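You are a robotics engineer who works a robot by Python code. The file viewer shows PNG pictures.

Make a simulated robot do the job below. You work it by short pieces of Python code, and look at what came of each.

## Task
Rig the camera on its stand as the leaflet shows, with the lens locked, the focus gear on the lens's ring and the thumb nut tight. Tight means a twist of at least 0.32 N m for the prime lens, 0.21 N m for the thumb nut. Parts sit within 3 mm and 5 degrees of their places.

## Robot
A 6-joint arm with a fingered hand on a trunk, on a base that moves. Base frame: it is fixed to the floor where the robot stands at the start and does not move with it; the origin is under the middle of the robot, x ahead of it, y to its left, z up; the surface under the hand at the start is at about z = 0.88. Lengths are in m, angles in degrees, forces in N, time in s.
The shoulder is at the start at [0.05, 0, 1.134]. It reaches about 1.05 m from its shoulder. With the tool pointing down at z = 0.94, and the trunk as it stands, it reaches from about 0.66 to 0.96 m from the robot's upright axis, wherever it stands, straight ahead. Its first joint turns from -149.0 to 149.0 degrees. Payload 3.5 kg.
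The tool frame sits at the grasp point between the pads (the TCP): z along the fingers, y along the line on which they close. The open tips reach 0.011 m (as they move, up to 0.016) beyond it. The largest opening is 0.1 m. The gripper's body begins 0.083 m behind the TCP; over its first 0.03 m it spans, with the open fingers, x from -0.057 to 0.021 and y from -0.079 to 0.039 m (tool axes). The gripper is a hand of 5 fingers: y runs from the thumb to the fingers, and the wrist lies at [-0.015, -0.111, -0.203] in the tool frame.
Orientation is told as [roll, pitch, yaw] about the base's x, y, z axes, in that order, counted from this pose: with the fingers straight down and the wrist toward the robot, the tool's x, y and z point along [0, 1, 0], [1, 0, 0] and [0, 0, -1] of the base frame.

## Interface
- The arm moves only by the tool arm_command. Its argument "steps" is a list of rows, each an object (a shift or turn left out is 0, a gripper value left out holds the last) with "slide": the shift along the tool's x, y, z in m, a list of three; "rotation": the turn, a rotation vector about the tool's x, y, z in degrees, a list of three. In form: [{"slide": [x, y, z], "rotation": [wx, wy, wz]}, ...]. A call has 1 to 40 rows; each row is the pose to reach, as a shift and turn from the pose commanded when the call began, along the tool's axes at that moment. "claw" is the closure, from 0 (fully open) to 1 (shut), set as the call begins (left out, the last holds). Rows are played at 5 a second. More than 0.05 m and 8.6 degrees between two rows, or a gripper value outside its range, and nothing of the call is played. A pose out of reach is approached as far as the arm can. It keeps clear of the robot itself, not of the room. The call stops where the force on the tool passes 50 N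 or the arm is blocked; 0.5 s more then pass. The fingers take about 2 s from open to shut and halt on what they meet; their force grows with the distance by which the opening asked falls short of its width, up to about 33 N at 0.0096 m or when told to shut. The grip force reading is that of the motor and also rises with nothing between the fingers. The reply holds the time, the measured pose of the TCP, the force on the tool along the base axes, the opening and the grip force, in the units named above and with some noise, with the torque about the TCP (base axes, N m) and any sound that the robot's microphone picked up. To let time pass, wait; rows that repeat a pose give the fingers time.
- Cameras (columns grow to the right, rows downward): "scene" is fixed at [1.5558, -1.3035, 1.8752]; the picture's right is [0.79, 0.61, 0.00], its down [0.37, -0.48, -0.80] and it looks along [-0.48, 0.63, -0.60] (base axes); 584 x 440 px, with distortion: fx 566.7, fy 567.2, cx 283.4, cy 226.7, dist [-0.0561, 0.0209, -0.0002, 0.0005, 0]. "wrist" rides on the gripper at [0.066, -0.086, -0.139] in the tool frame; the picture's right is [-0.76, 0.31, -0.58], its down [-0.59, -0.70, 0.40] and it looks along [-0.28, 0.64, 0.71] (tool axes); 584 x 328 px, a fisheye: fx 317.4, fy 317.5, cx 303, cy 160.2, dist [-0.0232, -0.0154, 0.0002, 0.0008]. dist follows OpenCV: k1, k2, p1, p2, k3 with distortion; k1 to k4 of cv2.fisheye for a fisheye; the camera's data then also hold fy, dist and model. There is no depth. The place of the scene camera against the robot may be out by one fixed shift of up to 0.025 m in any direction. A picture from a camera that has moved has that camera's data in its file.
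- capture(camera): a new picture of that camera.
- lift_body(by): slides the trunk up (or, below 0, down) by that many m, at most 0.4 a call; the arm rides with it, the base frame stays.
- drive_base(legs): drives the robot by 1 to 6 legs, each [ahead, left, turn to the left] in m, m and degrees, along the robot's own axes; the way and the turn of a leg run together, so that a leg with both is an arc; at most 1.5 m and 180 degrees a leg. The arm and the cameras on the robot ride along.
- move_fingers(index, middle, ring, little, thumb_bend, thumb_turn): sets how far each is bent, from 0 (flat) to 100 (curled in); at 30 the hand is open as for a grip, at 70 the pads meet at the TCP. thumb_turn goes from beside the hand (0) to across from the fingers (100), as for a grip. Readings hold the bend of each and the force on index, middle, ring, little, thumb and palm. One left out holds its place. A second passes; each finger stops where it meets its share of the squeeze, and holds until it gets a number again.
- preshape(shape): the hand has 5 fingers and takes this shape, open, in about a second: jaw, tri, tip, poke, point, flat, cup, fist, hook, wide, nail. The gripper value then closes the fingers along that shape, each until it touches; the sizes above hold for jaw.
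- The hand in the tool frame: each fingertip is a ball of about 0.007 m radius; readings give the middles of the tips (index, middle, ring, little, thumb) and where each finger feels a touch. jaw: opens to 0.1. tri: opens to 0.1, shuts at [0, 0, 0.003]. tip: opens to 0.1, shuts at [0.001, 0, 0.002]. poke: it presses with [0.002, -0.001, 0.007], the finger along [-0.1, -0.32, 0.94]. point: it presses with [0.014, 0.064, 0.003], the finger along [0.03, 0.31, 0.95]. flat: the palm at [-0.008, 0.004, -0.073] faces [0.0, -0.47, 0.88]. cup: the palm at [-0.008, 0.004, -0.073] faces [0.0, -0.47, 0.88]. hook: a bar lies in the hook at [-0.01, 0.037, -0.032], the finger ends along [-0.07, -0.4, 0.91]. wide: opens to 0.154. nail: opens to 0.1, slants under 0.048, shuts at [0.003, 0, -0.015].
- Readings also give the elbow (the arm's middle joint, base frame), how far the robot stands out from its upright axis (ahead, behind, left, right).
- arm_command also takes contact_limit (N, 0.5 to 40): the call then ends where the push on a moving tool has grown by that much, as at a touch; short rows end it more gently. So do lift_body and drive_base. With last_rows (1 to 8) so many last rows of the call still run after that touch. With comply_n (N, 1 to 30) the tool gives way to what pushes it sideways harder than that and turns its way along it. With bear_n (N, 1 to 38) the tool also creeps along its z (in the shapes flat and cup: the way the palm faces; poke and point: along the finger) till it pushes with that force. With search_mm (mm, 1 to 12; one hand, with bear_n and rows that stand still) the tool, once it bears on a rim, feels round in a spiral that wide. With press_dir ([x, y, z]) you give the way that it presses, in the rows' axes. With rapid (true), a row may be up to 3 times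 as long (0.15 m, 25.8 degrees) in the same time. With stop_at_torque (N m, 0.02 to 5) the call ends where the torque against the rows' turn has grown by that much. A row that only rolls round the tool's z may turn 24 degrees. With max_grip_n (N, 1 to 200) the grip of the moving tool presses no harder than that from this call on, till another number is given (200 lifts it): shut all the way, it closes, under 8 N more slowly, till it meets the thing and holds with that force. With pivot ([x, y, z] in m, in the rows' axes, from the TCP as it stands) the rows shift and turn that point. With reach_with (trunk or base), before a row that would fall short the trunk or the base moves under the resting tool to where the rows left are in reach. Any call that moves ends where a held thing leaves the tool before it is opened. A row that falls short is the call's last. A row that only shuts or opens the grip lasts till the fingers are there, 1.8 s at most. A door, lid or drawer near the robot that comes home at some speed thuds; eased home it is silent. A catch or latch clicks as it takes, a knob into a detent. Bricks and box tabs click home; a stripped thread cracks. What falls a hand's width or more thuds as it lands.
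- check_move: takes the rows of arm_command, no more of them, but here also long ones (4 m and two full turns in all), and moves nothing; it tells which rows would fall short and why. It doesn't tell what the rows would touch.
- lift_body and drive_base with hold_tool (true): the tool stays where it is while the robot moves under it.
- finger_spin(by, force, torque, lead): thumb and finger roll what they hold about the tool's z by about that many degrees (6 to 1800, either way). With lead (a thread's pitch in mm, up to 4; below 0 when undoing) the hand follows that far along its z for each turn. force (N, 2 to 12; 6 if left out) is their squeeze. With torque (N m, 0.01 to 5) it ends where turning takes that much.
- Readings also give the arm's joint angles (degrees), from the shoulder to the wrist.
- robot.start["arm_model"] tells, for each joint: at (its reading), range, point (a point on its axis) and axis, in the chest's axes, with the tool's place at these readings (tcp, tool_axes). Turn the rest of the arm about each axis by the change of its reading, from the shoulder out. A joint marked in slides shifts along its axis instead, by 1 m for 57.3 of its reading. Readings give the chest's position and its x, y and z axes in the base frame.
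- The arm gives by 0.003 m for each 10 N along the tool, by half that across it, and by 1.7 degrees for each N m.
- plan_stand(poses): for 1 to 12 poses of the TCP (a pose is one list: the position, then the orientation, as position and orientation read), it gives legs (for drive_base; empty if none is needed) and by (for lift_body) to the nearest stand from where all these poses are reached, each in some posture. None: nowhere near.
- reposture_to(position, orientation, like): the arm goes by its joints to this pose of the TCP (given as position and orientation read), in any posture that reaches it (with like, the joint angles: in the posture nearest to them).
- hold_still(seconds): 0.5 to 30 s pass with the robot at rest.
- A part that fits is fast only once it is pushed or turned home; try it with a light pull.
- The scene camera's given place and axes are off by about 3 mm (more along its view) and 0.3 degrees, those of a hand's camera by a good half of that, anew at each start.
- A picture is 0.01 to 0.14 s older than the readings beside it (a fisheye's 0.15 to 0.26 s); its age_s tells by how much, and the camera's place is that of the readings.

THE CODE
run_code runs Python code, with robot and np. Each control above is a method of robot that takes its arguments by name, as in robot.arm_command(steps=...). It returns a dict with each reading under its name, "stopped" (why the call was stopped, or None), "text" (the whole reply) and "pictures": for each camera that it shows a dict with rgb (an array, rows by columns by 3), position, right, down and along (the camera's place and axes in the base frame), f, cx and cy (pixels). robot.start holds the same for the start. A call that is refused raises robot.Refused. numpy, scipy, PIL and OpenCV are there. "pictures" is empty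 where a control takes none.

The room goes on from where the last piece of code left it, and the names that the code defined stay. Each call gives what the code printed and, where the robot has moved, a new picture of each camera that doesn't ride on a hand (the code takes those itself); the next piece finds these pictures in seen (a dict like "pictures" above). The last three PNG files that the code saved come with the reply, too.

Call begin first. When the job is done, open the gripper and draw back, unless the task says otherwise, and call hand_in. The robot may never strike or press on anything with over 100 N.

Request:
begin()

```text
The code runs in /workdir/runs/start0.
t: 0.0
position: [0.7158, 0.2804, 1.1303]
orientation: [-0.1, -0.1, -0.1]
contact_force: [0.4, -0.2, 0.2]
torque: [-0.01, -0.02, -0.04]
gripper_width: 0.0999
finger_force: 0.1
shape: jaw
bend: [30.0, 30.0, 30.0, 30.0, 30.0, 98.0]
finger forces: [0.1, 0.0, 0.1, 0.0, 0.0, 0.1]
fingertips: [[0.0063, 0.0554, -0.0001], [-0.0111, 0.0563, 0.0033], [-0.0285, 0.0563, 0.0002], [-0.0435, 0.0527, -0.0207], [-0.0001, -0.0579, 0.0025]]
joint angles: [-25.6, 108.0, 0.0, 9.5, -15.6, -74.4, 25.2]
elbow: [0.5217, 0.2224, 1.3022]
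trunk travel left (down, up): [-0.629, 0.081]
robot x, y, heading: [0.0004, 0.0003, -0.1]
stands out: [0.787, 0.31, 0.367, 0.31]
chest position: [0.0003, 0.0015, 1.1334]
chest axes: [[1.0, 0.0, -0.0008], [0.0, 1.0, -0.0013], [0.0008, 0.0013, 1.0]]
at 0 s; pictures: scene
```

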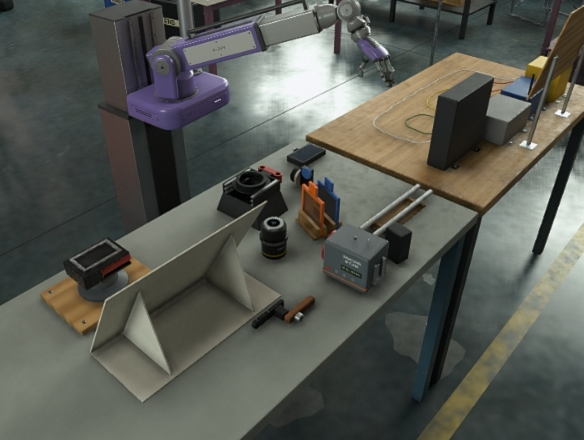

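```python
import json, time
from PIL import Image
import cv2
s=robot.start
for k,v in s.items():
    if k not in('pictures','text'): print(k, v)
print(s['pictures'].keys())
for k,v in s['pictures']['scene'].items():
    if k!='rgb': print(k,v)
def save(rgb,name,scale=2,crop=None):
    im=Image.fromarray(np.asarray(rgb).astype(np.uint8))
    if crop: im=im.crop(crop)
    im=im.resize((int(im.width*scale),int(im.height*scale)),Image.LANCZOS)
    im.save(name)
r=robot.capture(camera='wrist')
w=r['pictures']['wrist']
for k,v in w.items():
    if k!='rgb': print(k,v)
save(w['rgb'],'w.png')
save(s['pictures']['scene']['rgb'],'s.png',4,(190,120,450,360))
```

```text
stopped None
t 0.0
position [0.7158, 0.2804, 1.1303]
orientation [-0.1, -0.1, -0.1]
contact_force [0.4, -0.2, 0.2]
torque [-0.01, -0.02, -0.04]
gripper_width 0.0999
finger_force 0.1
shape jaw
bend [30.0, 30.0, 30.0, 30.0, 30.0, 98.0]
finger forces [0.1, 0.0, 0.1, 0.0, 0.0, 0.1]
fingertips [[0.0063, 0.0554, -0.0001], [-0.0111, 0.0563, 0.0033], [-0.0285, 0.0563, 0.0002], [-0.0435, 0.0527, -0.0207], [-0.0001, -0.0579, 0.0025]]
joint angles [-25.6, 108.0, 0.0, 9.5, -15.6, -74.4, 25.2]
elbow [0.5217, 0.2224, 1.3022]
trunk travel left (down, up) [-0.629, 0.081]
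robot x, y, heading [0.0004, 0.0003, -0.1]
stands out [0.787, 0.31, 0.367, 0.31]
chest position [0.0003, 0.0015, 1.1334]
chest axes [[1.0, 0.0, -0.0008], [0.0, 1.0, -0.0013], [0.0008, 0.0013, 1.0]]
arm_model {'at': [-25.56, 108.03, 0.0, 9.52, -15.62, -74.38, 25.21], 'range': [[-147.0, 147.0], [38.0, 138.0], [0.0, 0.0], [0.0, 19.0], [-164.0, 164.0], [-115.0, 115.0], [-172.0, 172.0]], 'point': [[0.0492, -0.0013, -0.1296], [0.0491, -0.0015, 0.0004], [0.3579, 0.1461, 0.1122], [0.5175, 0.2224, 0.17], [0.5175, 0.2224, 0.17], [0.6033, 0.2633, 0.2011], [0.6424, 0.2634, 0.1492]], 'axis': [[0.0008, 0.0013, -1.0], [0.4314, -0.9022, -0.0008], [0.0, 0.0, 0.0], [0.8576, 0.4098, 0.3107], [0.8576, 0.4098, 0.3107], [0.3401, -0.9051, 0.2552], [0.6024, 0.0014, -0.7982]], 'slides': [False, False, False, True, False, False, False], 'tcp': [0.7146, 0.2787, -0.0017], 'tool_axes': [[-0.0001, 1.0, 0.0016], [1.0, 0.0001, 0.0008], [0.0008, 0.0016, -1.0]]}
dict_keys(['scene', 'wrist'])
position [ 1.5558 -1.3035  1.8752]
right [0.7938 0.6082 0.    ]
down [ 0.3676 -0.4798 -0.7967]
along [-0.4845  0.6324 -0.6044]
f 566.7
cx 283.4
cy 226.7
fy 567.2
dist [-0.0561  0.0209 -0.0002  0.0005  0.    ]
model radial
age_s 0.022
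position [0.6309 0.3477 1.2688]
right [ 0.3057 -0.7572  0.5774]
down [-0.7037 -0.5882 -0.3987]
along [ 0.6415 -0.2843 -0.7126]
f 317.4
cx 303.0
cy 160.2
fy 317.5
dist [-0.0232 -0.0154  0.0002  0.0008]
model fisheye
age_s 0.238
at 0 s; pictures: w.png, s.png
```

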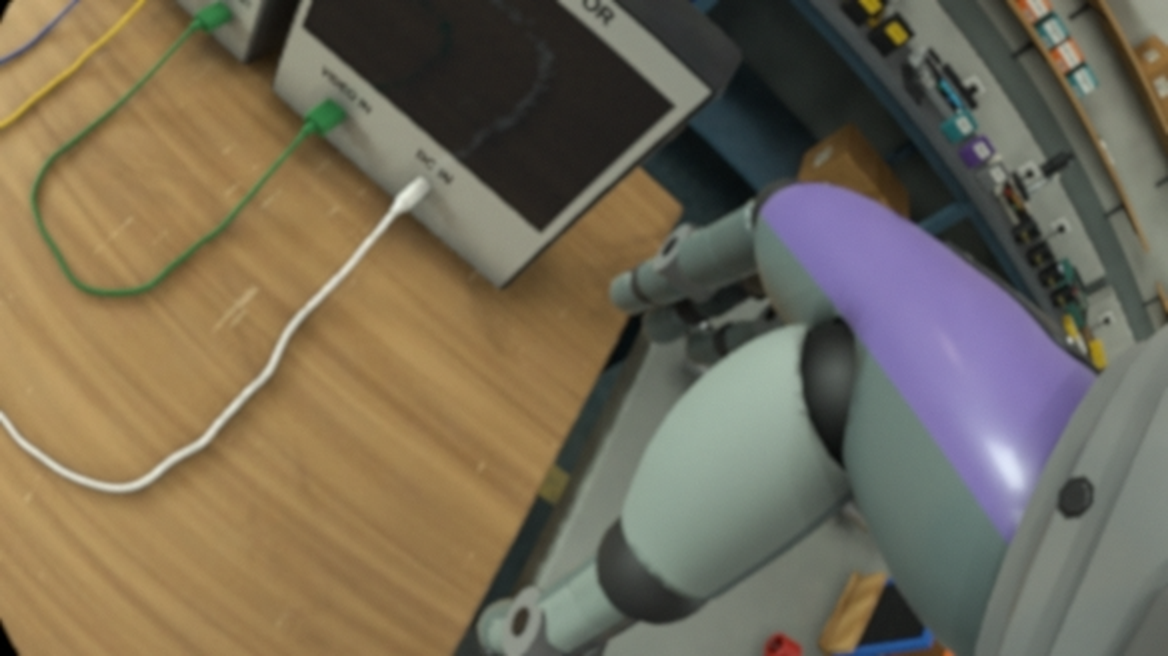

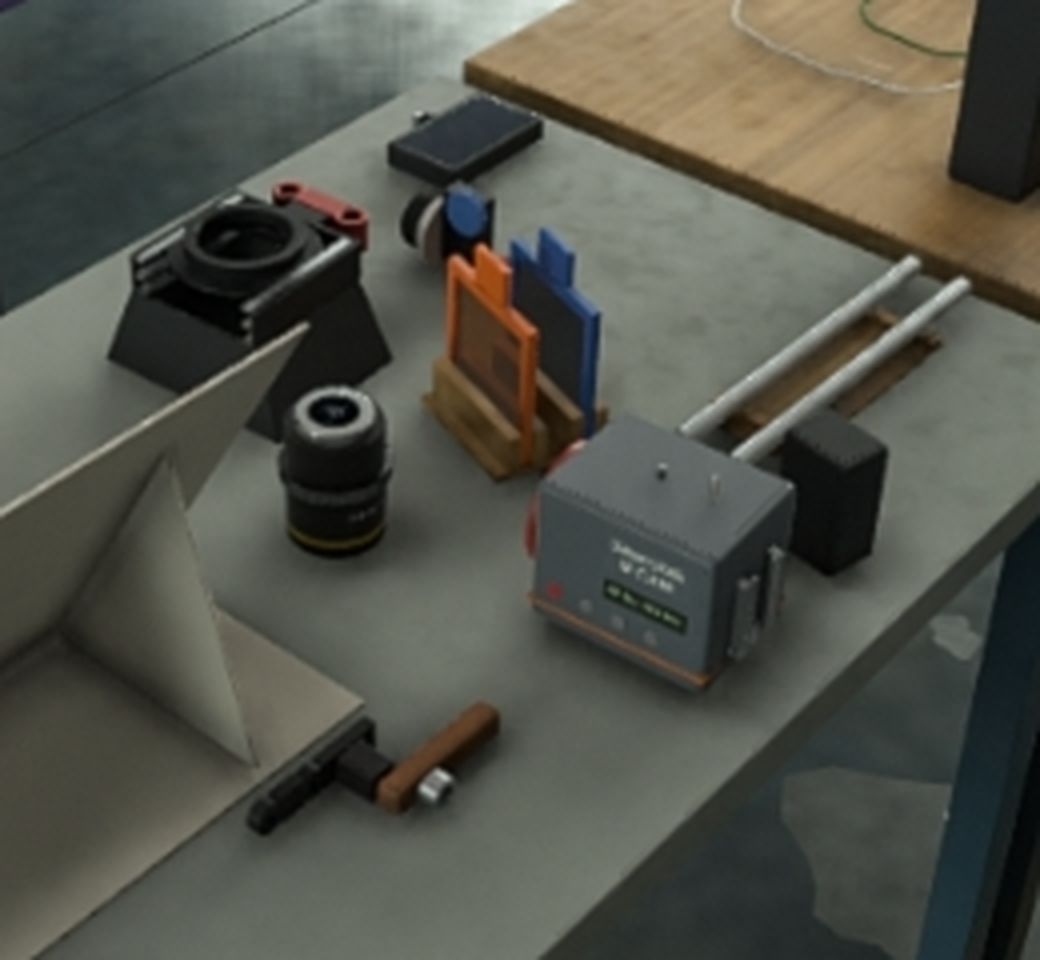

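```python
helpers = r'''
import numpy as np, cv2, time
from PIL import Image, ImageDraw
from scipy.spatial.transform import Rotation as Rot
R0=np.array([[0,1,0],[1,0,0],[0,0,-1.]]).T
def o2R(o): return Rot.from_euler('xyz',o,degrees=True).as_matrix()@R0
def R2o(R): return Rot.from_matrix(R@R0.T).as_euler('xyz',degrees=True)
def rv(v): return Rot.from_rotvec(np.array(v,float),degrees=True).as_matrix()
def unit(v):
    v=np.array(v,float); return v/np.linalg.norm(v)
def camR(c):
    M=np.array([c['right'],c['down'],c['along']],float).T
    U,S,Vt=np.linalg.svd(M); return U@Vt
def Kmat(c): return np.array([[c['f'],0,c['cx']],[0,c.get('fy',c['f']),c['cy']],[0,0,1.]])
def ray(c,uv):
    p=np.array(uv,float).reshape(-1,1,2)
    if c['model']=='fisheye':
        x=(p[:,0,0]-c['cx'])/c['f']; y=(p[:,0,1]-c['cy'])/c['fy']
        td=np.hypot(x,y); k=np.array(c['dist']); t=td.copy()
        for i in range(12):
            f=t*(1+k[0]*t**2+k[1]*t**4+k[2]*t**6+k[3]*t**8)-td
            df=1+3*k[0]*t**2+5*k[1]*t**4+7*k[2]*t**6+9*k[3]*t**8
            t-=f/df
        s=np.sin(t)/np.maximum(td,1e-12)
        d=np.c_[x*s,y*s,np.cos(t)]
    else:
        q=cv2.undistortPoints(p,Kmat(c),np.array(c['dist'],float)).reshape(-1,2)
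        d=np.c_[q,np.ones(len(q))]
    d=d@camR(c).T; d/=np.linalg.norm(d,axis=1)[:,None]
    return d[0] if np.ndim(uv)==1 else d
def proj(c,P):
    Q=(np.array(P,float).reshape(-1,3)-np.array(c['position']))@camR(c)
    if c['model']=='fisheye':
        r=np.hypot(Q[:,0],Q[:,1]); t=np.arctan2(r,Q[:,2]); k=np.array(c['dist'])
        td=t*(1+k[0]*t**2+k[1]*t**4+k[2]*t**6+k[3]*t**8)
        s=td/np.maximum(r,1e-12)
        uv=np.c_[c['f']*Q[:,0]*s+c['cx'],c['fy']*Q[:,1]*s+c['cy']]
    else:
        k=np.array(c['dist']); x=Q[:,0]/Q[:,2]; y=Q[:,1]/Q[:,2]; r2=x*x+y*y
        g=1+k[0]*r2+k[1]*r2**2+k[4]*r2**3
        xd=x*g+2*k[2]*x*y+k[3]*(r2+2*x*x); yd=y*g+k[2]*(r2+2*y*y)+2*k[3]*x*y
        uv=np.c_[c['f']*xd+c['cx'],c['fy']*yd+c['cy']]
    return uv[0] if np.ndim(P)==1 else uv
def onplane(c,uv,z,axis=2):
    d=ray(c,uv); p=np.array(c['position'])
    t=(z-p[axis])/d[...,axis]
    return p+d*(t[...,None] if np.ndim(t) else t)
def tri(obs):
    A=np.zeros((3,3)); b=np.zeros(3)
    for c,uv in obs:
        d=ray(c,uv); M=np.eye(3)-np.outer(d,d); A+=M; b+=M@np.array(c['position'])
    P=np.linalg.solve(A,b)
    return P,[np.round(proj(c,P)-np.array(uv),1).tolist() for c,uv in obs]
def save(rgb,name,scale=2,crop=None,gamma=1):
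    a=np.asarray(rgb).astype(np.uint8)
    if gamma!=1: a=(255*(a/255.)**gamma).astype(np.uint8)
    im=Image.fromarray(a)
    if crop: im=im.crop(crop)
    im=im.resize((int(im.width*scale),int(im.height*scale)),Image.LANCZOS)
    im.save(name)
def vcam(c,target,fov=40,W=900,H=700,up=(0,0,1)):
    """virtual pinhole camera at c's place looking at target"""
    p=np.array(c['position']); a=unit(np.array(target)-p)
    r=unit(np.cross(a,up)); d=np.cross(a,r)
    f=W/2/np.tan(np.radians(fov/2))
    v=dict(position=p,right=r,down=d,along=a,f=f,fy=f,cx=(W-1)/2,cy=(H-1)/2,dist=np.zeros(5),model='radial')
    u,w=np.meshgrid(np.arange(W),np.arange(H))
    D=((u.ravel()-v['cx'])/f)[:,None]*r+((w.ravel()-v['cy'])/f)[:,None]*d+a
    uv=proj(c,p+D).astype(np.float32)
    v['rgb']=cv2.remap(np.asarray(c['rgb']).astype(np.uint8),uv[:,0].reshape(H,W),uv[:,1].reshape(H,W),cv2.INTER_CUBIC)
    return v
'''
open('/workdir/runs/start0/h.py','w').write(helpers)
exec(helpers)
np.set_printoptions(precision=4,suppress=True,linewidth=150)
S0=s['pictures']['scene']
for z in (0.88,0.84,0.80):
  print(z)
  for n,uv in dict(woodcorner=(306,136),woodc2=(482,208),greyc=(479,213),lens=(273,252),cambody=(366,292),matte=(260,229),filters=(315,240),monitor=(306,160),handle=(285,315),leafL=(90,354),leafB=(143,402),leafR=(281,297),standbase1=(40,295),standbase2=(82,333),standbase3=(150,270),batt=(398,263),rod=(425,205)).items():
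    print(n,onplane(S0,uv,z))
save(S0['rgb'],'s.png',5,(20,210,200,350))
```

```text
0.88
woodcorner [0.4879 0.2274 0.88  ]
woodc2 [1.1825 0.182  0.88  ]
greyc [1.1853 0.1512 0.88  ]
lens [ 0.8052 -0.3707  0.88  ]
cambody [ 1.0895 -0.3518  0.88  ]
matte [ 0.711  -0.3121  0.88  ]
filters [ 0.8664 -0.2572  0.88  ]
monitor [0.589  0.0863 0.88  ]
handle [ 0.9753 -0.5395  0.88  ]
leafL [ 0.7003 -0.9052  0.88  ]
leafB [ 0.8926 -0.9176  0.88  ]
leafR [ 0.9299 -0.4964  0.88  ]
standbase1 [ 0.4427 -0.864   0.88  ]
standbase2 [ 0.6336 -0.8772  0.88  ]
standbase3 [ 0.5928 -0.6276  0.88  ]
batt [ 1.1003 -0.203   0.88  ]
rod [1.0361 0.0896 0.88  ]
0.84
woodcorner [0.4449 0.2889 0.84  ]
woodc2 [1.1675 0.2417 0.84  ]
greyc [1.1704 0.2097 0.84  ]
lens [ 0.775  -0.3332  0.84  ]
cambody [ 1.0708 -0.3136  0.84  ]
matte [ 0.677  -0.2722  0.84  ]
filters [ 0.8387 -0.2152  0.84  ]
monitor [0.5501 0.1422 0.84  ]
handle [ 0.952  -0.5088  0.84  ]
leafL [ 0.6659 -0.8892  0.84  ]
leafB [ 0.8659 -0.9021  0.84  ]
leafR [ 0.9047 -0.464   0.84  ]
standbase1 [ 0.3979 -0.8463  0.84  ]
standbase2 [ 0.5965 -0.8601  0.84  ]
standbase3 [ 0.5541 -0.6005  0.84  ]
batt [ 1.082  -0.1588  0.84  ]
rod [1.0152 0.1456 0.84  ]
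0.8
woodcorner [0.402  0.3504 0.8   ]
woodc2 [1.1525 0.3014 0.8   ]
greyc [1.1555 0.2682 0.8   ]
lens [ 0.7448 -0.2957  0.8   ]
cambody [ 1.0521 -0.2753  0.8   ]
matte [ 0.6431 -0.2324  0.8   ]
filters [ 0.811  -0.1731  0.8   ]
monitor [0.5112 0.198  0.8   ]
handle [ 0.9287 -0.4781  0.8   ]
leafL [ 0.6315 -0.8732  0.8   ]
leafB [ 0.8393 -0.8866  0.8   ]
leafR [ 0.8796 -0.4316  0.8   ]
standbase1 [ 0.3532 -0.8287  0.8   ]
standbase2 [ 0.5594 -0.8429  0.8   ]
standbase3 [ 0.5154 -0.5733  0.8   ]
batt [ 1.0636 -0.1145  0.8   ]
rod [0.9943 0.2015 0.8   ]
at 0 s; pictures: s.png
```

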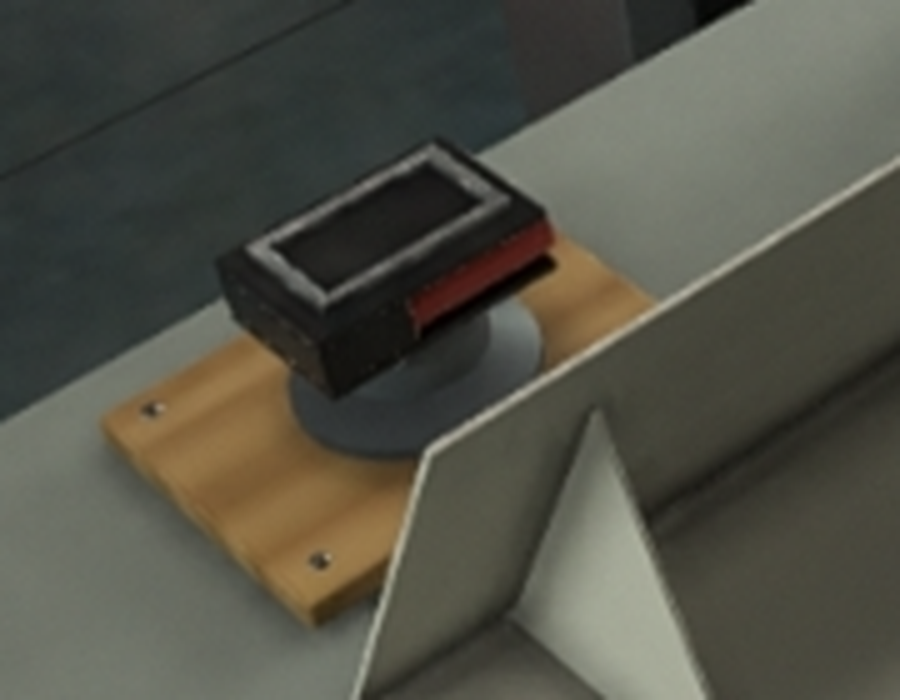

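```python
print(onplane(S0,(104,300),-0.885,1), onplane(S0,(265,203),-0.45,1))
h2=r'''
ST={'r':None}
def upd(r):
    ST['r']=r; return r
def pose(r=None):
    r=r or ST['r']; return np.array(r['position'],float), o2R(r['orientation'])
def brief(r=None):
    r=r or ST['r']
    print('t',r['t'],'p',r['position'],'o',r['orientation'],'F',r['contact_force'],'T',r['torque'],'w',r['gripper_width'],'ff',r['finger_force'],'stop:',r['stopped'])
    known=('stopped','t','position','orientation','contact_force','torque','gripper_width','finger_force','shape','bend','finger forces','fingertips','joint angles','elbow','trunk travel left (down, up)','robot x, y, heading','stands out','chest position','chest axes','pictures','text')
    ex={k:v for k,v in r.items() if k not in known}
    if ex: print('   ',ex)
def mkrows(p0,Ra,p1,Rb,step=0.03,astep=6,start=None):
    ps,Rs=(p0,Ra) if start is None else start
    w=Rot.from_matrix(Rs.T@Rb).as_rotvec(degrees=True)
    n=int(max(1,np.ceil(np.linalg.norm(p1-ps)/step),np.ceil(np.linalg.norm(w)/astep)))
    rows=[]
    for i in range(1,n+1):
        f=i/n; p=ps+(p1-ps)*f; R=Rs@rv(w*f)
        rows.append({'slide':(Ra.T@(p-p0)).tolist(),'rotation':Rot.from_matrix(Ra.T@R).as_rotvec(degrees=True).tolist()})
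    return rows
def goto(p=None,R=None,step=0.03,astep=6,quiet=False,fix=True,**kw):
    p0,Ra=pose()
    p=p0 if p is None else np.array(p,float)
    if R is None: R=Ra
    elif np.shape(R)==(3,): R=o2R(R)
    for it in range(6):
        p0,Ra=pose()
        rows=mkrows(p0,Ra,p,R,step,astep)
        r=upd(robot.arm_command(steps=rows[:40],**kw))
        if r['stopped'] or len(rows)<=40: break
    if not quiet: brief(r)
    return r
def check(p,R):
    if np.shape(R)==(3,): R=o2R(R)
    p0,Ra=pose()
    rows=mkrows(p0,Ra,np.array(p,float),R,0.06,12)
    r=robot.check_move(steps=rows[:40]); print(r['text'])
def shift(d,step=0.02,quiet=False,**kw):
    p0,Ra=pose(); d=np.array(d,float)
    rows=mkrows(p0,Ra,p0+d,Ra,step)
    r=upd(robot.arm_command(steps=rows,**kw))
    if not quiet: brief(r)
    return r
PICS={}
def snap(name=None,cam='wrist',n=1):
    ims=[]
    for i in range(n):
        r=robot.capture(camera=cam); c=dict(r['pictures'][cam]); ims.append(np.asarray(c['rgb'],float))
    c['rgb']=np.clip(np.mean(ims,0)+.5,0,255).astype(np.uint8)
    c['tcp']=pose() if ST['r'] else None
    if name: PICS[name]=c
    return c
AM=robot.start['arm_model']
def fk_chest(q):
    R=np.array(AM['tool_axes'],float).T; p=np.array(AM['tcp'],float)
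    pts=[np.array(x,float) for x in AM['point']]
    for j in range(6,-1,-1):
        a=np.array(AM['axis'][j],float); d=q[j]-AM['at'][j]
        if np.linalg.norm(a)==0: continue
        a=unit(a)
        if AM['slides'][j]: p=p+a*d/57.3
        else:
            M=rv(a*d); c=np.array(AM['point'][j]); p=c+M@(p-c); R=M@R
    return p,R
WC=np.array([-0.015,-0.111,-0.203])
from scipy.optimize import least_squares
def ik(p,R,base=None,zc=None,q0=None):
    r=ST['r']
    if base is None: base=r['robot x, y, heading']
    if zc is None: zc=r['chest position'][2]
    if q0 is None: q0=r['joint angles']
    if np.shape(R)==(3,): R=o2R(R)
    B=rv([0,0,base[2]]); pc=B.T@(np.array(p)-np.array([base[0],base[1],zc])); Rc=B.T@R
    idx=[0,1,3,4,5,6]
    def f(x):
        q=np.zeros(7); q[idx]=x; a,b=fk_chest(q)
        return np.r_[(a-pc)*5,Rot.from_matrix(b@Rc.T).as_rotvec()]
    s=least_squares(f,np.array(q0,float)[idx],x_scale=50)
    q=np.zeros(7); q[idx]=s.x
    rg=np.array(AM['range']); ok=bool(np.all((q>=rg[:,0]-1e-6)&(q<=rg[:,1]+1e-6)) and s.cost<1e-6)
    return np.round(q,1),ok
CAMP=np.array([0.066,-0.086,-0.139]); CAMR=camR(dict(right=[-0.76,0.31,-0.58],down=[-0.59,-0.70,0.40],along=[-0.28,0.64,0.71]))
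'''
exec(h2)
upd(robot.start)
r=upd(robot.lift_body(by=0.075)); brief()
r=upd(robot.drive_base(legs=[[-0.25,0,0]])); brief()
print(r['text'])
```

```text
[ 0.7883 -0.885   1.0873] [ 0.8467 -0.45    1.1048]
t 1.4 p [0.7161, 0.2812, 1.2035] o [-0.1, 0.0, -0.1] F [0.1, -0.1, 0.7] T [0.02, -0.01, -0.02] w 0.0999 ff 0.1 stop: None
t 3.4 p [0.4663, 0.281, 1.2046] o [-0.1, 0.0, -0.2] F [0.0, 0.6, -0.3] T [-0.01, 0.03, 0.01] w 0.0999 ff 0.0 stop: None
t: 3.4
position: [0.4663, 0.281, 1.2046]
orientation: [-0.1, 0.0, -0.2]
contact_force: [0.0, 0.6, -0.3]
torque: [-0.01, 0.03, 0.01]
gripper_width: 0.0999
finger_force: 0.0
shape: jaw
bend: [30.0, 30.0, 30.0, 30.0, 30.0, 98.0]
finger forces: [0.0, 0.1, 0.0, 0.1, 0.0, 0.0]
fingertips: [[0.0063, 0.0554, -0.0001], [-0.0111, 0.0563, 0.0033], [-0.0285, 0.0563, 0.0002], [-0.0435, 0.0527, -0.0207], [-0.0001, -0.0579, 0.0025]]
joint angles: [-25.6, 108.2, 0.0, 9.6, -15.6, -74.6, 25.1]
elbow: [0.266, 0.2249, 1.3785]
trunk travel left (down, up): [-0.702, 0.008]
robot x, y, heading: [-0.2544, -0.0024, 0.0]
stands out: [0.788, 0.332, 0.367, 0.31]
chest position: [-0.2504, 0.0021, 1.2061]
chest axes: [[1.0, -0.0017, -0.0013], [0.0017, 1.0, -0.0013], [0.0013, 0.0013, 1.0]]
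at 3 s; pictures: scene
```

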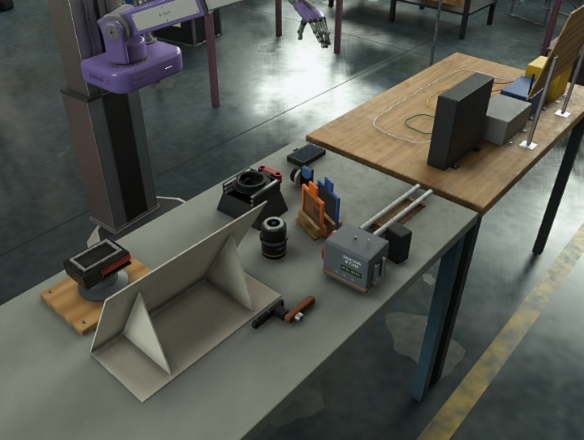

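```python
r=upd(robot.drive_base(legs=[[0,-0.65,0]])); brief()
print(r['robot x, y, heading'])
goto([0.48,-0.62,1.2],[0,0,0])
print(ST['r']['joint angles'])
c=snap('a1'); save(c['rgb'],'w.png')
```

```text
t 7.1 p [0.4627, -0.3753, 1.2043] o [-0.1, 0.1, 0.3] F [0.0, -0.4, 0.1] T [0.03, -0.03, 0.03] w 0.0999 ff 0.0 stop: None
[-0.2514, -0.6616, -0.0]
t 9.8 p [0.4792, -0.622, 1.2032] o [-0.1, 0.1, 0.2] F [1.3, -0.1, -0.2] T [-0.04, -0.01, 0.02] w 0.0999 ff 0.0 stop: None
    {"joints allow a turn about the tool's z of": [90.0, -60.0]}
[-1.9, 109.3, 0.0, 7.1, -1.3, -72.4, 1.9]
at 10 s; pictures: scene, w.png
```

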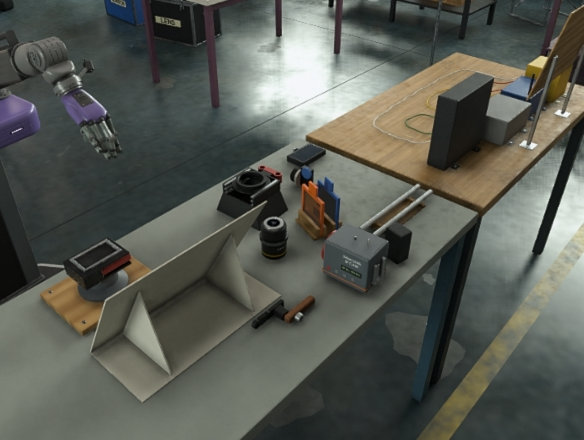

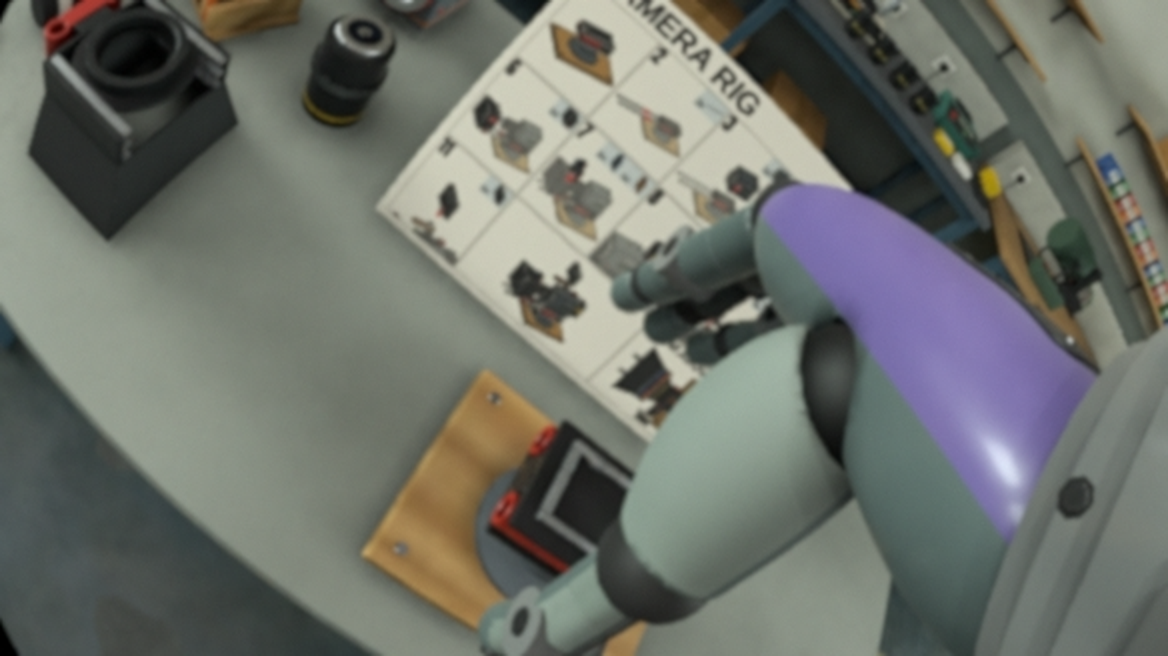

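```python
goto([0.50,-0.45,1.2],[0,0,0])
robot.hold_still(seconds=0.5)
c=snap('a2',n=3); save(c['rgb'],'w1.png')
goto([0.50,-0.90,1.2],[0,0,0])
robot.hold_still(seconds=0.5)
c=snap('a3',n=3); save(c['rgb'],'w2.png')
```

```text
t 12.1 p [0.5005, -0.4496, 1.1995] o [0.3, -0.3, -0.2] F [-0.6, -0.8, 0.1] T [-0.01, 0.0, 0.0] w 0.0999 ff 0.0 stop: None
    {"joints allow a turn about the tool's z of": [80.0, -70.0]}
t 17.0 p [0.4999, -0.9019, 1.199] o [0.1, 0.2, -0.3] F [-0.5, 0.4, 0.1] T [0.0, -0.02, 0.01] w 0.0999 ff 0.0 stop: None
    {"joints allow a turn about the tool's z of": [120.0, -40.0]}
at 18 s; pictures: scene, w1.png, w2.png
```

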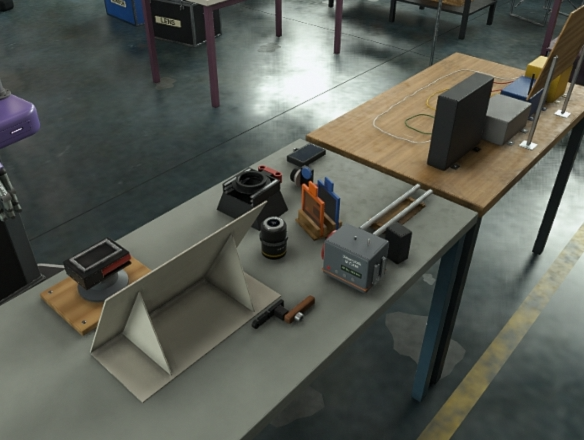

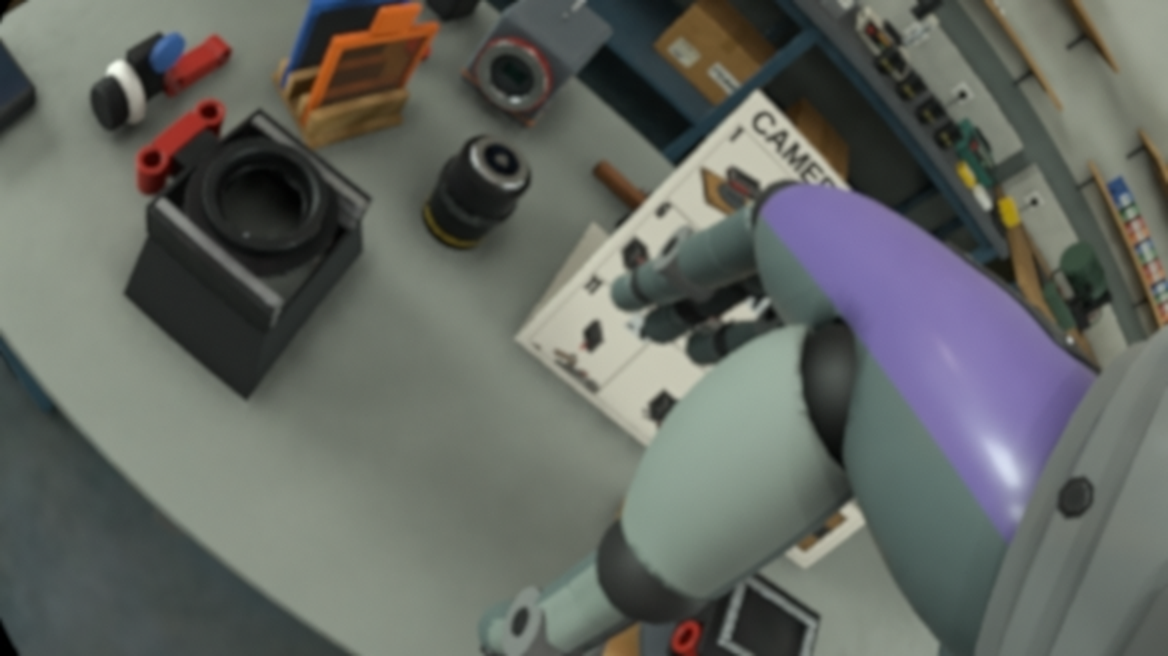

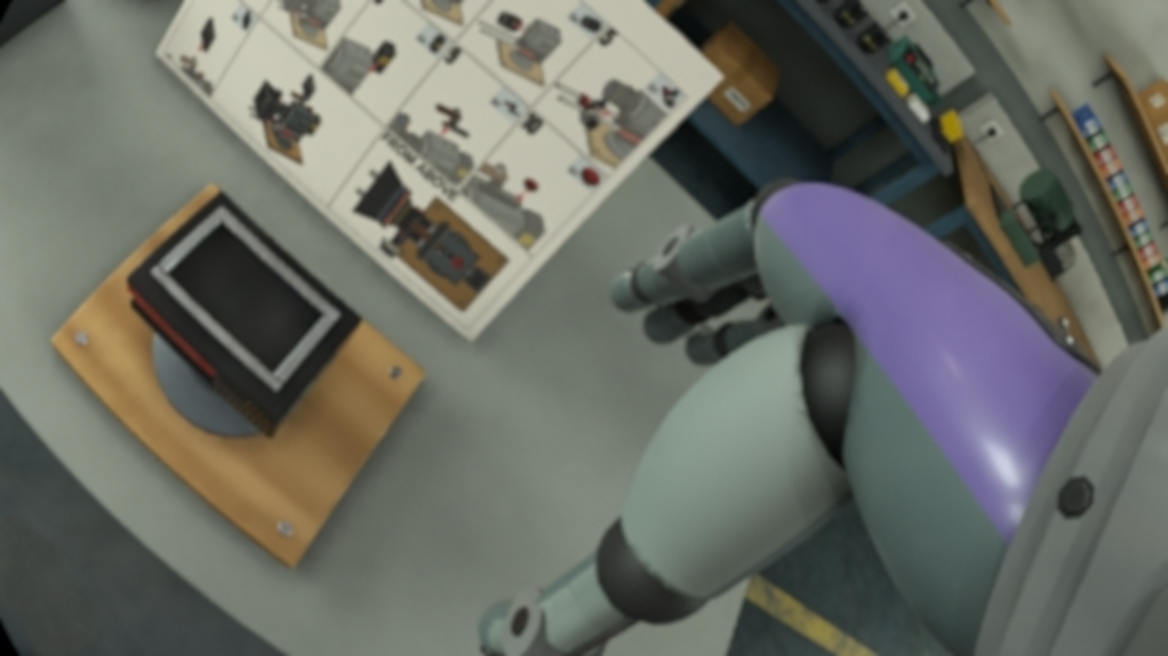

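```python
def px(X,Y,s=2,o=(0,0)): return ((X+.5)/s-.5+o[0],(Y+.5)/s-.5+o[1])
a1,a2,a3=PICS['a1'],PICS['a2'],PICS['a3']
BL=tri([(a1,px(376,208)),(a2,px(515,339)),(a3,px(156,52))]);print('BL',BL)
BR=tri([(a2,px(805,568)),(a3,px(472,341)),(S0,(90,354))]);print('BR',BR)
TL=tri([(a2,px(760,88)),(S0,(266.5,201))]);print('TL',TL)
TR=tri([(a3,px(724,77)),(S0,(105,300))]);print('TR',TR)
print('board c1',tri([(a1,px(362,552)),(a3,px(52,340))]))
print('board c2',tri([(a1,px(485,370)),(a3,px(213,184))]))
print('board c3',tri([(S0,px(100,422,5,(20,210))),(a3,px(294,568))]))
print('board c4',tri([(S0,px(312,610,5,(20,210))),(a3,px(425,374))]))
print('head',tri([(S0,px(437,138,5,(20,210))),(a3,px(130,280)),(a1,px(497,527))]))
print('head',tri([(S0,px(325,320,5,(20,210))),(a3,px(361,319))]))
print('lens top',tri([(a1,px(366,33)),(a2,px(503,160)),(S0,px(334,410,4,(190,120)))]))
print('matte corner',tri([(a1,px(108,237)),(a2,px(246,398)),(S0,px(108,357,4,(190,120)))]))
```

```text
BL (array([ 0.7434, -0.4918,  0.8827]), [[-0.8, -0.4], [0.8, -0.0], [0.1, 0.5]])
BR (array([ 0.7076, -0.9088,  0.8867]), [[0.7, 0.5], [-1.0, -0.7], [0.1, 0.6]])
TL (array([ 0.8867, -0.4982,  1.1505]), [[-0.4, -2.6], [-1.5, 1.2]])
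TR (array([ 0.8488, -0.9189,  1.1481]), [[-0.8, -1.5], [-1.3, 0.8]])
board c1 (array([ 0.4847, -0.6379,  0.8901]), [[0.0, -0.1], [-0.0, 0.1]])
board c2 (array([ 0.6702, -0.6533,  0.8939]), [[0.0, -0.1], [-0.0, 0.1]])
board c3 (array([ 0.4658, -0.8751,  0.9048]), [[-0.7, 0.2], [-0.8, -1.1]])
board c4 (array([ 0.6489, -0.8866,  0.9013]), [[-1.3, 0.6], [-1.1, -1.6]])
head (array([ 0.5255, -0.6907,  0.9916]), [[-0.1, 1.9], [-5.9, -1.3], [4.3, -0.5]])
head (array([ 0.6009, -0.8203,  1.0037]), [[-2.7, 1.5], [-3.1, -4.9]])
lens top (array([ 0.8101, -0.3837,  0.9843]), [[-1.4, -2.9], [0.4, -1.7], [-2.2, 2.4]])
matte corner (array([ 0.5548, -0.3324,  0.891 ]), [[-1.6, -2.1], [0.5, -1.3], [-1.4, 1.2]])
at 18 s; pictures: none, as the robot has not moved
```

```python
LO=np.array([0.7434,-0.4918,0.883]); LU=unit([-0.036,-0.418,0]); LV=np.array([0.142,-0.008,0.265]); LV=unit(LV-LU*(LV@LU)); LN=np.cross(LU,LV); print(LN)
upd(robot.preshape(shape='fist')); brief()
robot.hold_still(seconds=0.5)
c=snap('f'); save(c['rgb'],'w1.png')
def leaf(c,u0,u1,v0,v1,res=0.0002):
    us=np.arange(u0,u1,res); vs=np.arange(v1,v0,-res)
    U,V=np.meshgrid(us,vs); P=LO+U.reshape(-1,1)*LU+V.reshape(-1,1)*LV
    uv=proj(c,P).astype(np.float32)
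    return cv2.remap(c['rgb'],uv[:,0].reshape(U.shape),uv[:,1].reshape(U.shape),cv2.INTER_CUBIC)
save(leaf(a3,-0.01,0.43,-0.01,0.31,0.0004),'l.png',1)
```

```text
[-0.878   0.0756  0.4727]
t 19.1 p [0.4999, -0.9018, 1.1991] o [0.1, 0.2, -0.3] F [-0.4, 0.0, 0.4] T [0.01, -0.01, 0.01] w 0.0 ff 0.1 stop: None
at 20 s; pictures: scene, w1.png, l.png
```

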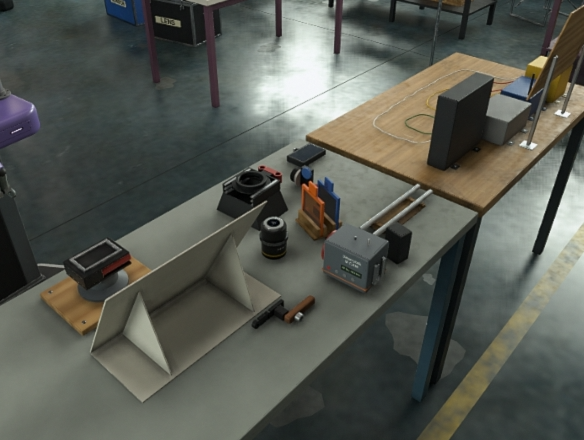

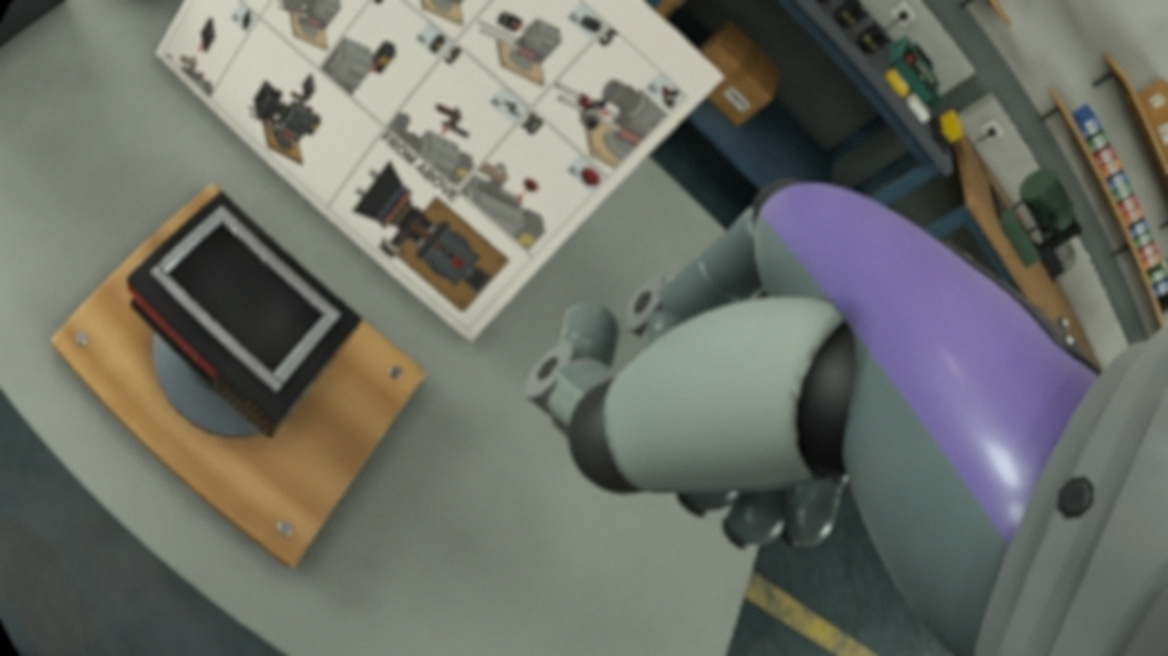

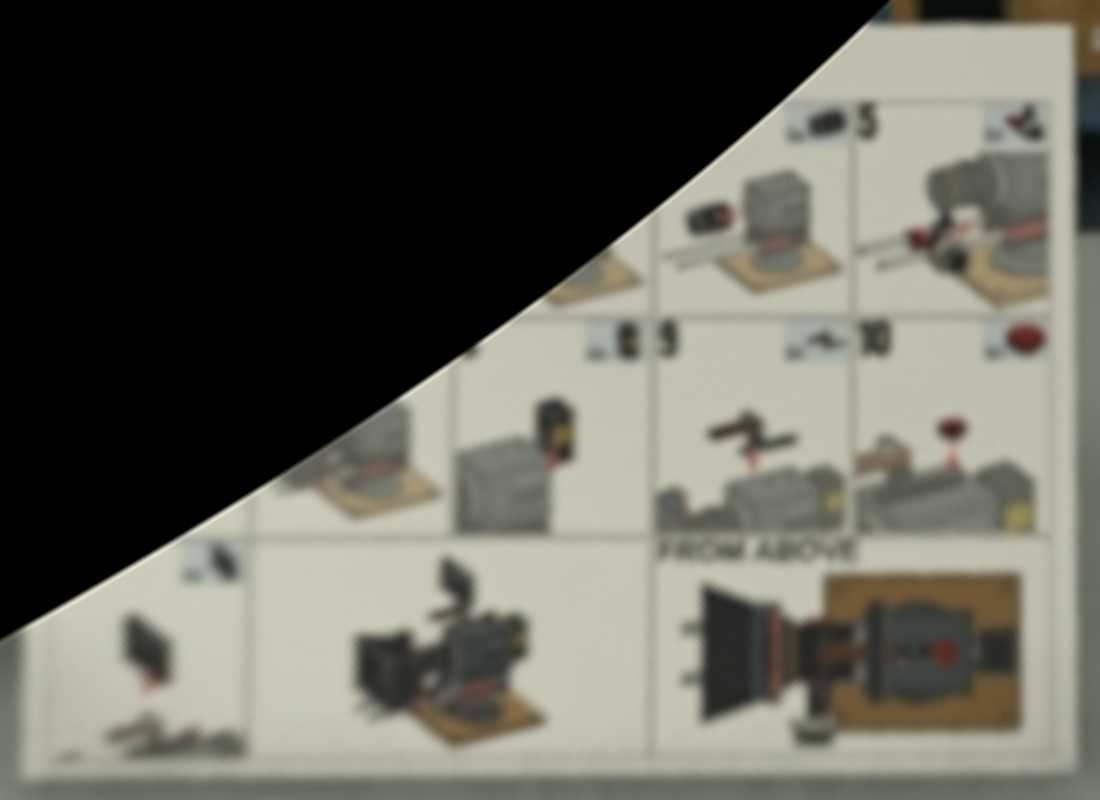

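```python
from scipy.optimize import minimize
import itertools
FIST=[(np.array(p),0.0) for p in itertools.product((-0.058,-0.015,0.028),(-0.053,0,0.04),(-0.127,-0.07,-0.009))]
ARM=[(CAMP,0.035),(WC,0.06),(WC*0.65,0.055)]
def boxd(P,lo,hi):
    d=np.maximum(np.array(lo)-P,P-np.array(hi)); return np.linalg.norm(np.maximum(d,0),axis=-1)+np.minimum(d.max(-1),0)
def bodypts(p,R,hand,base,zc):
    P=np.array([p+R@a for a,_ in hand+ARM]); r=np.array([b for _,b in hand+ARM])
    w=p+R@WC; sh=np.array([base[0]+0.05*np.cos(np.radians(base[2])),base[1]+0.05*np.sin(np.radians(base[2])),zc])
    P=np.r_[P,[w+(sh-w)*f for f in (0.1,0.2,0.3,0.45,0.6)]]; r=np.r_[r,[0.07]*5]
    return P,r
def clear_leaf(p,R,base,zc):
    P,r=bodypts(p,R,FIST,base,zc)
    L=(P-LO)@np.array([LU,LV,LN]).T
    d=[boxd(L,[0,0,-0.2],[0.42,0.3,0]),P[:,2]-0.88,boxd(P,[0.50,-0.85,0.8],[0.63,-0.67,1.01]),boxd(P,[0.53,-0.42,0.8],[0.86,-0.1,1.02])]
    return np.concatenate([x-r for x in d])
cam0=dict(PICS['a1'])
def camat(p,R):
    c=dict(cam0); M=R@CAMR; c.update(position=p+R@CAMP,right=M[:,0],down=M[:,1],along=M[:,2]); return c
def armq(p,R,base,zc):
    w=p+R@WC; sh=np.array([base[0]+0.05*np.cos(np.radians(base[2])),base[1]+0.05*np.sin(np.radians(base[2])),zc]); d=w-sh
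    ax=R@unit([0.0,0.6,0.8]); 
    return np.linalg.norm(d), np.degrees(np.arccos(unit(d)@ax)), np.degrees(np.arcsin(unit(d)[2]))
def planview(u,v,hw=0.04,hh=0.044,base=None,zc=None,o0=(0,-40,0)):
    base=base or ST['r']['robot x, y, heading']; zc=zc or ST['r']['chest position'][2]
    C=np.array([LO+(u+a)*LU+(v+b)*LV for a,b in((-hw,-hh),(hw,-hh),(hw,hh),(-hw,hh))])
    def f(x):
        p=x[:3]/100; R=o2R(x[3:]*3); uv=proj(camat(p,R),C)
        e=np.linalg.norm(uv-np.roll(uv,1,0),axis=1)
        return np.sum(150/e)+2e-5*np.sum((x[3:]*3-np.array(o0))**2)*2
    def g(x):
        p=x[:3]/100; R=o2R(x[3:]*3); uv=proj(camat(p,R),C); L,a,el=armq(p,R,base,zc)
        return np.r_[(clear_leaf(p,R,base,zc)-0.025)*100,(uv[:,0]-25)/20,(275-uv[:,0])/20,(uv[:,1]-8)/20,(320-uv[:,1])/20,(0.80-L)*100,(L-0.5)*100,(a-15)/10,(105-a)/10]
    R=o2R(o0); p=C.mean(0)+LN*0.25-R@CAMP
    s=minimize(f,np.r_[p*100,np.array(o0)/3],constraints={'type':'ineq','fun':g},method='SLSQP',options=dict(maxiter=200))
    p=s.x[:3]/100; o=s.x[3:]*3; uv=proj(camat(p,o2R(o)),C)
    return p,o,np.linalg.norm(uv-np.roll(uv,1,0),axis=1).round(),g(s.x).min().round(3),ik(p,o,base,zc)
VP={}
for j,v in enumerate((0.227,0.14,0.052)):
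    for i,u in enumerate((0.05,0.13,0.21,0.29,0.37)):
        VP[j,i]=planview(u,v,base=[-0.15,-0.66,0]); print(j,i,*VP[j,i])
```

```text
0 0 [ 0.8346 -0.6094  1.1681] [-93.1863 -46.6538  28.548 ] [227. 274. 181. 173.] -0.0 (array([ -14.1,   81.6,    0. ,   18.4, -128.9,  -60.4,   68.5]), True)
0 1 [ 0.8273 -0.6874  1.1696] [-91.9268 -41.254   19.8302] [250. 250. 184. 172.] 0.0 (array([  -9.9,   82.4,    0. ,   18. , -124.5,  -59.5,   60.1]), True)
0 2 [ 0.8205 -0.7671  1.1696] [-91.9268 -41.254   19.8302] [250. 250. 184. 172.] -0.0 (array([  -4.1,   82.3,    0. ,   17.1, -127.5,  -55. ,   64.2]), True)
0 3 [ 0.7971 -0.8578  1.1304] [-54.3474 -61.7843  -3.9038] [241. 174. 168. 145.] -0.0 (array([   2.3,   81.4,    0. ,   15.5, -121.4,  -51.5,   93.5]), True)
0 4 [ 0.7903 -0.9382  1.1293] [-52.8923 -61.7844  -3.9107] [236. 176. 167. 145.] -0.0 (array([  8.8,  81.4,   0. ,  15.3,  54.3,  45. , -80.8]), True)
1 0 [ 0.7441 -0.6375  1.0044] [ -2.4827 -31.911  -69.3825] [312. 155. 197. 183.] -0.0 (array([-15.3,  83.6,   0. ,  18.4, -69.4, -84.8,  92.5]), True)
1 1 [ 0.7831 -0.685   1.0921] [-96.5147 -49.8099  33.2331] [215. 284. 179. 173.] -0.0 (array([ -8.7,  74.3,   0. ,  15.7,  41.5,  62.9, -96.8]), True)
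1 2 [ 0.7266 -0.795   1.0065] [ -9.526  -27.741  -69.5548] [312. 155. 197. 193.] -0.0 (array([ -3.9,  84.7,   0. ,  17.4, -65.9, -80.4,  82.2]), True)
1 3 [ 0.7841 -0.8546  1.069 ] [-20.1361 -50.9833  12.6807] [153. 155. 151. 138.] -0.0 (array([  16. ,   81.6,    0. ,   12. ,  121.9,  -15. , -135.5]), True)
1 4 [ 0.7707 -0.9404  1.0606] [ -9.8992 -52.0593  -1.1676] [158. 154. 152. 138.] -0.0 (array([  21.6,   81.1,    0. ,   12.7,  123.2,  -15. , -130.4]), True)
2 0 [ 0.7371 -0.633   0.9525] [ 19.0492 -50.4393 -54.4276] [223. 159. 173. 153.] -0.0 (array([-13.6,  71.7,   0. ,  12.7,  77.7,  54.7, -56.1]), True)
2 1 [ 0.7375 -0.6796  1.0219] [-79.9803 -33.9616  22.0302] [197. 197. 161. 152.] -0.0 (array([ -10.4,   72.8,    0. ,   12.3,   57. ,   51.2, -112.2]), True)
2 2 [ 0.7134 -0.7787  1.006 ] [-37.7788 -17.2033 -11.4399] [163. 120. 134. 131.] -0.0 (array([ -2. ,  84. ,   0. ,  11.9, -61.3, -48.1,  34.2]), True)
2 3 [ 0.6964 -0.8803  0.9846] [-18.2308 -14.9534 -20.0434] [151. 117. 133. 136.] -0.0 (array([ 10.1,  84.9,   0. ,  11.4, -36.7, -39.6,  25. ]), True)
2 4 [ 0.7499 -0.9462  0.7672] [ 11.3895  15.5783 -52.0972] [ 783.  356.  914. 1775.] -37.704 (array([ 19.6,  75. ,   0. ,  21.2,  -4.9, -51.7,  39.9]), False)
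at 20 s; pictures: none, as the robot has not moved
```

```python
def planview2(u,v,o,hw=0.04,hh=0.044,base=None,zc=None,cl=0.025):
    base=base or ST['r']['robot x, y, heading']; zc=zc or ST['r']['chest position'][2]
    C=np.array([LO+(u+a)*LU+(v+b)*LV for a,b in((-hw,-hh),(hw,-hh),(hw,hh),(-hw,hh))]); R=o2R(o)
    def f(x):
        uv=proj(camat(x/100,R),C); e=np.linalg.norm(uv-np.roll(uv,1,0),axis=1); return np.sum(150/e)
    def g(x):
        p=x/100; uv=proj(camat(p,R),C); L,a,el=armq(p,R,base,zc)
        return np.r_[(clear_leaf(p,R,base,zc)-cl)*100,(uv[:,0]-25)/20,(275-uv[:,0])/20,(uv[:,1]-8)/20,(320-uv[:,1])/20,(0.80-L)*100,(L-0.5)*100]
    p=C.mean(0)-R@CAMP-0.3*R@unit([0.2,0.35,0.9])
    s=minimize(f,p*100,constraints={'type':'ineq','fun':g},method='SLSQP',options=dict(maxiter=200))
    p=s.x/100; uv=proj(camat(p,R),C)
    return p,np.linalg.norm(uv-np.roll(uv,1,0),axis=1).round(),g(s.x).min().round(3),ik(p,o,base,zc)
for o in [(-15,-30,-35),(-25,-30,-25),(-10,-30,-50)]:
  print(o)
  for j,v in enumerate((0.227,0.14,0.052)):
    for i,u in enumerate((0.05,0.21,0.37)):
        print(j,i,*planview2(u,v,o,base=[-0.1,-0.66,0]))
```

```text
(-15, -30, -35)
0 0 [ 0.7937 -0.6306  1.1123] [200. 132. 154. 141.] -0.0 (array([-13.9,  91.8,   0. ,  14.2, -65.1, -64.6,  63. ]), True)
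0 1 [ 0.7799 -0.79    1.1123] [200. 132. 154. 141.] -0.0 (array([ -1.3,  91.9,   0. ,  12.2, -61.2, -53.4,  56.2]), True)
0 2 [ 0.7827 -0.9516  1.1039] [224. 143. 165. 154.] -0.0 (array([ 11.9,  91.2,   0. ,  13.2, -55. , -41.8,  47.6]), True)
1 0 [ 0.7527 -0.6271  1.0357] [200. 132. 154. 141.] 0.0 (array([-15. ,  85.5,   0. ,  12. , -68.1, -63.2,  69.9]), True)
1 1 [ 0.739  -0.7865  1.0357] [200. 132. 154. 141.] -0.0 (array([ -1.6,  85.3,   0. ,   9.9, -65.9, -50.8,  64. ]), True)
1 2 [ 0.7417 -0.9481  1.0273] [224. 143. 165. 154.] -0.0 (array([ 12.3,  84.7,   0. ,  11. , -61.3, -38. ,  55.8]), True)
2 0 [ 0.7407 -0.6119  1.011 ] [149. 109. 122. 129.] 0.0 (array([-16.5,  83.4,   0. ,  11.8, -69.2, -63.8,  72.7]), True)
2 1 [ 0.7326 -0.7702  1.0212] [139. 105. 116. 127.] -0.0 (array([ -3.1,  84. ,   0. ,   9.7, -67.2, -51.6,  66.2]), True)
2 2 [ 0.7177 -0.931   1.0135] [146. 109. 121. 130.] 0.0 (array([ 11.3,  83.3,   0. ,   9.5, -63.4, -38.3,  58.7]), True)
(-25, -30, -25)
0 0 [ 0.7991 -0.6265  1.1266] [193. 130. 149. 136.] -0.0 (array([-14.4,  92.3,   0. ,  14.4, -67.3, -62.9,  54.3]), True)
0 1 [ 0.7854 -0.7859  1.1266] [193. 130. 149. 136.] -0.0 (array([ -1.8,  92.4,   0. ,  12.3, -63.3, -51.6,  47.9]), True)
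0 2 [ 0.7756 -0.9457  1.1241] [199. 132. 152. 138.] -0.0 (array([ 11.4,  92.2,   0. ,  12.5, -56.5, -40. ,  38.9]), True)
1 0 [ 0.7581 -0.623   1.05  ] [193. 130. 149. 136.] -0.0 (array([-15.5,  86.1,   0. ,  12.2, -70.5, -61.7,  61.3]), True)
1 1 [ 0.7444 -0.7824  1.05  ] [193. 130. 149. 136.] -0.0 (array([ -2.2,  85.8,   0. ,  10. , -68.4, -49.3,  55.9]), True)
1 2 [ 0.7347 -0.9422  1.0475] [199. 132. 152. 138.] 0.0 (array([ 11.8,  85.7,   0. ,  10.2, -63.4, -36.4,  47.7]), True)
2 0 [ 0.7541 -0.5898  1.0372] [130.  99. 109. 113.] -0.0 (array([-18.2,  85. ,   0. ,  12.6, -71.3, -64. ,  63.3]), True)
2 1 [ 0.7298 -0.7559  1.0185] [149. 106. 120. 119.] 0.0 (array([ -4.6,  83. ,   0. ,   9.4, -71.1, -50.5,  60.5]), True)
2 2 [ 0.718  -0.9139  1.022 ] [145. 105. 118. 118.] -0.0 (array([  9.6,  83.2,   0. ,   9.1, -67.3, -37.3,  52.9]), True)
(-10, -30, -50)
0 0 [ 0.7883 -0.6297  1.0993] [231. 134. 164. 149.] -0.0 (array([-15.1,  90.9,   0. ,  15.7, -66.6, -75.3,  73.4]), True)
0 1 [ 0.7746 -0.7891  1.0993] [231. 134. 164. 149.] -0.0 (array([ -2.9,  91. ,   0. ,  13.5, -64.6, -64.3,  68. ]), True)
0 2 [ 0.7775 -0.9552  1.092 ] [263. 147. 179. 168.] -0.0 (array([ 10.2,  90.4,   0. ,  14.2, -61. , -52.3,  61.5]), True)
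1 0 [ 0.7473 -0.6262  1.0227] [231. 134. 164. 149.] -0.0 (array([-16.2,  84.9,   0. ,  13.7, -68.2, -74. ,  79.6]), True)
1 1 [ 0.7336 -0.7856  1.0227] [231. 134. 164. 149.] -0.0 (array([ -3.4,  84.6,   0. ,  11.3, -67.6, -62.1,  74.8]), True)
1 2 [ 0.7365 -0.9517  1.0153] [263. 147. 179. 168.] -0.0 (array([ 10.5,  84.1,   0. ,  12.1, -65.5, -49.2,  68.6]), True)
2 0 [ 0.7306 -0.6241  0.9975] [162. 111. 130. 141.] -0.0 (array([-16.8,  82.7,   0. ,  12.9, -68.8, -73.8,  81.9]), True)
2 1 [ 0.7071 -0.7724  1.0451] [118.  90. 101. 112.] -0.0 (array([ -4.7,  86.3,   0. ,   9.8, -66.9, -64. ,  73.5]), True)
2 2 [ 0.7002 -0.9395  1.0121] [146. 104. 120. 131.] 0.0 (array([ 10.1,  83.4,   0. ,  10. , -66.1, -49.3,  69.6]), True)
at 20 s; pictures: none, as the robot has not moved
```

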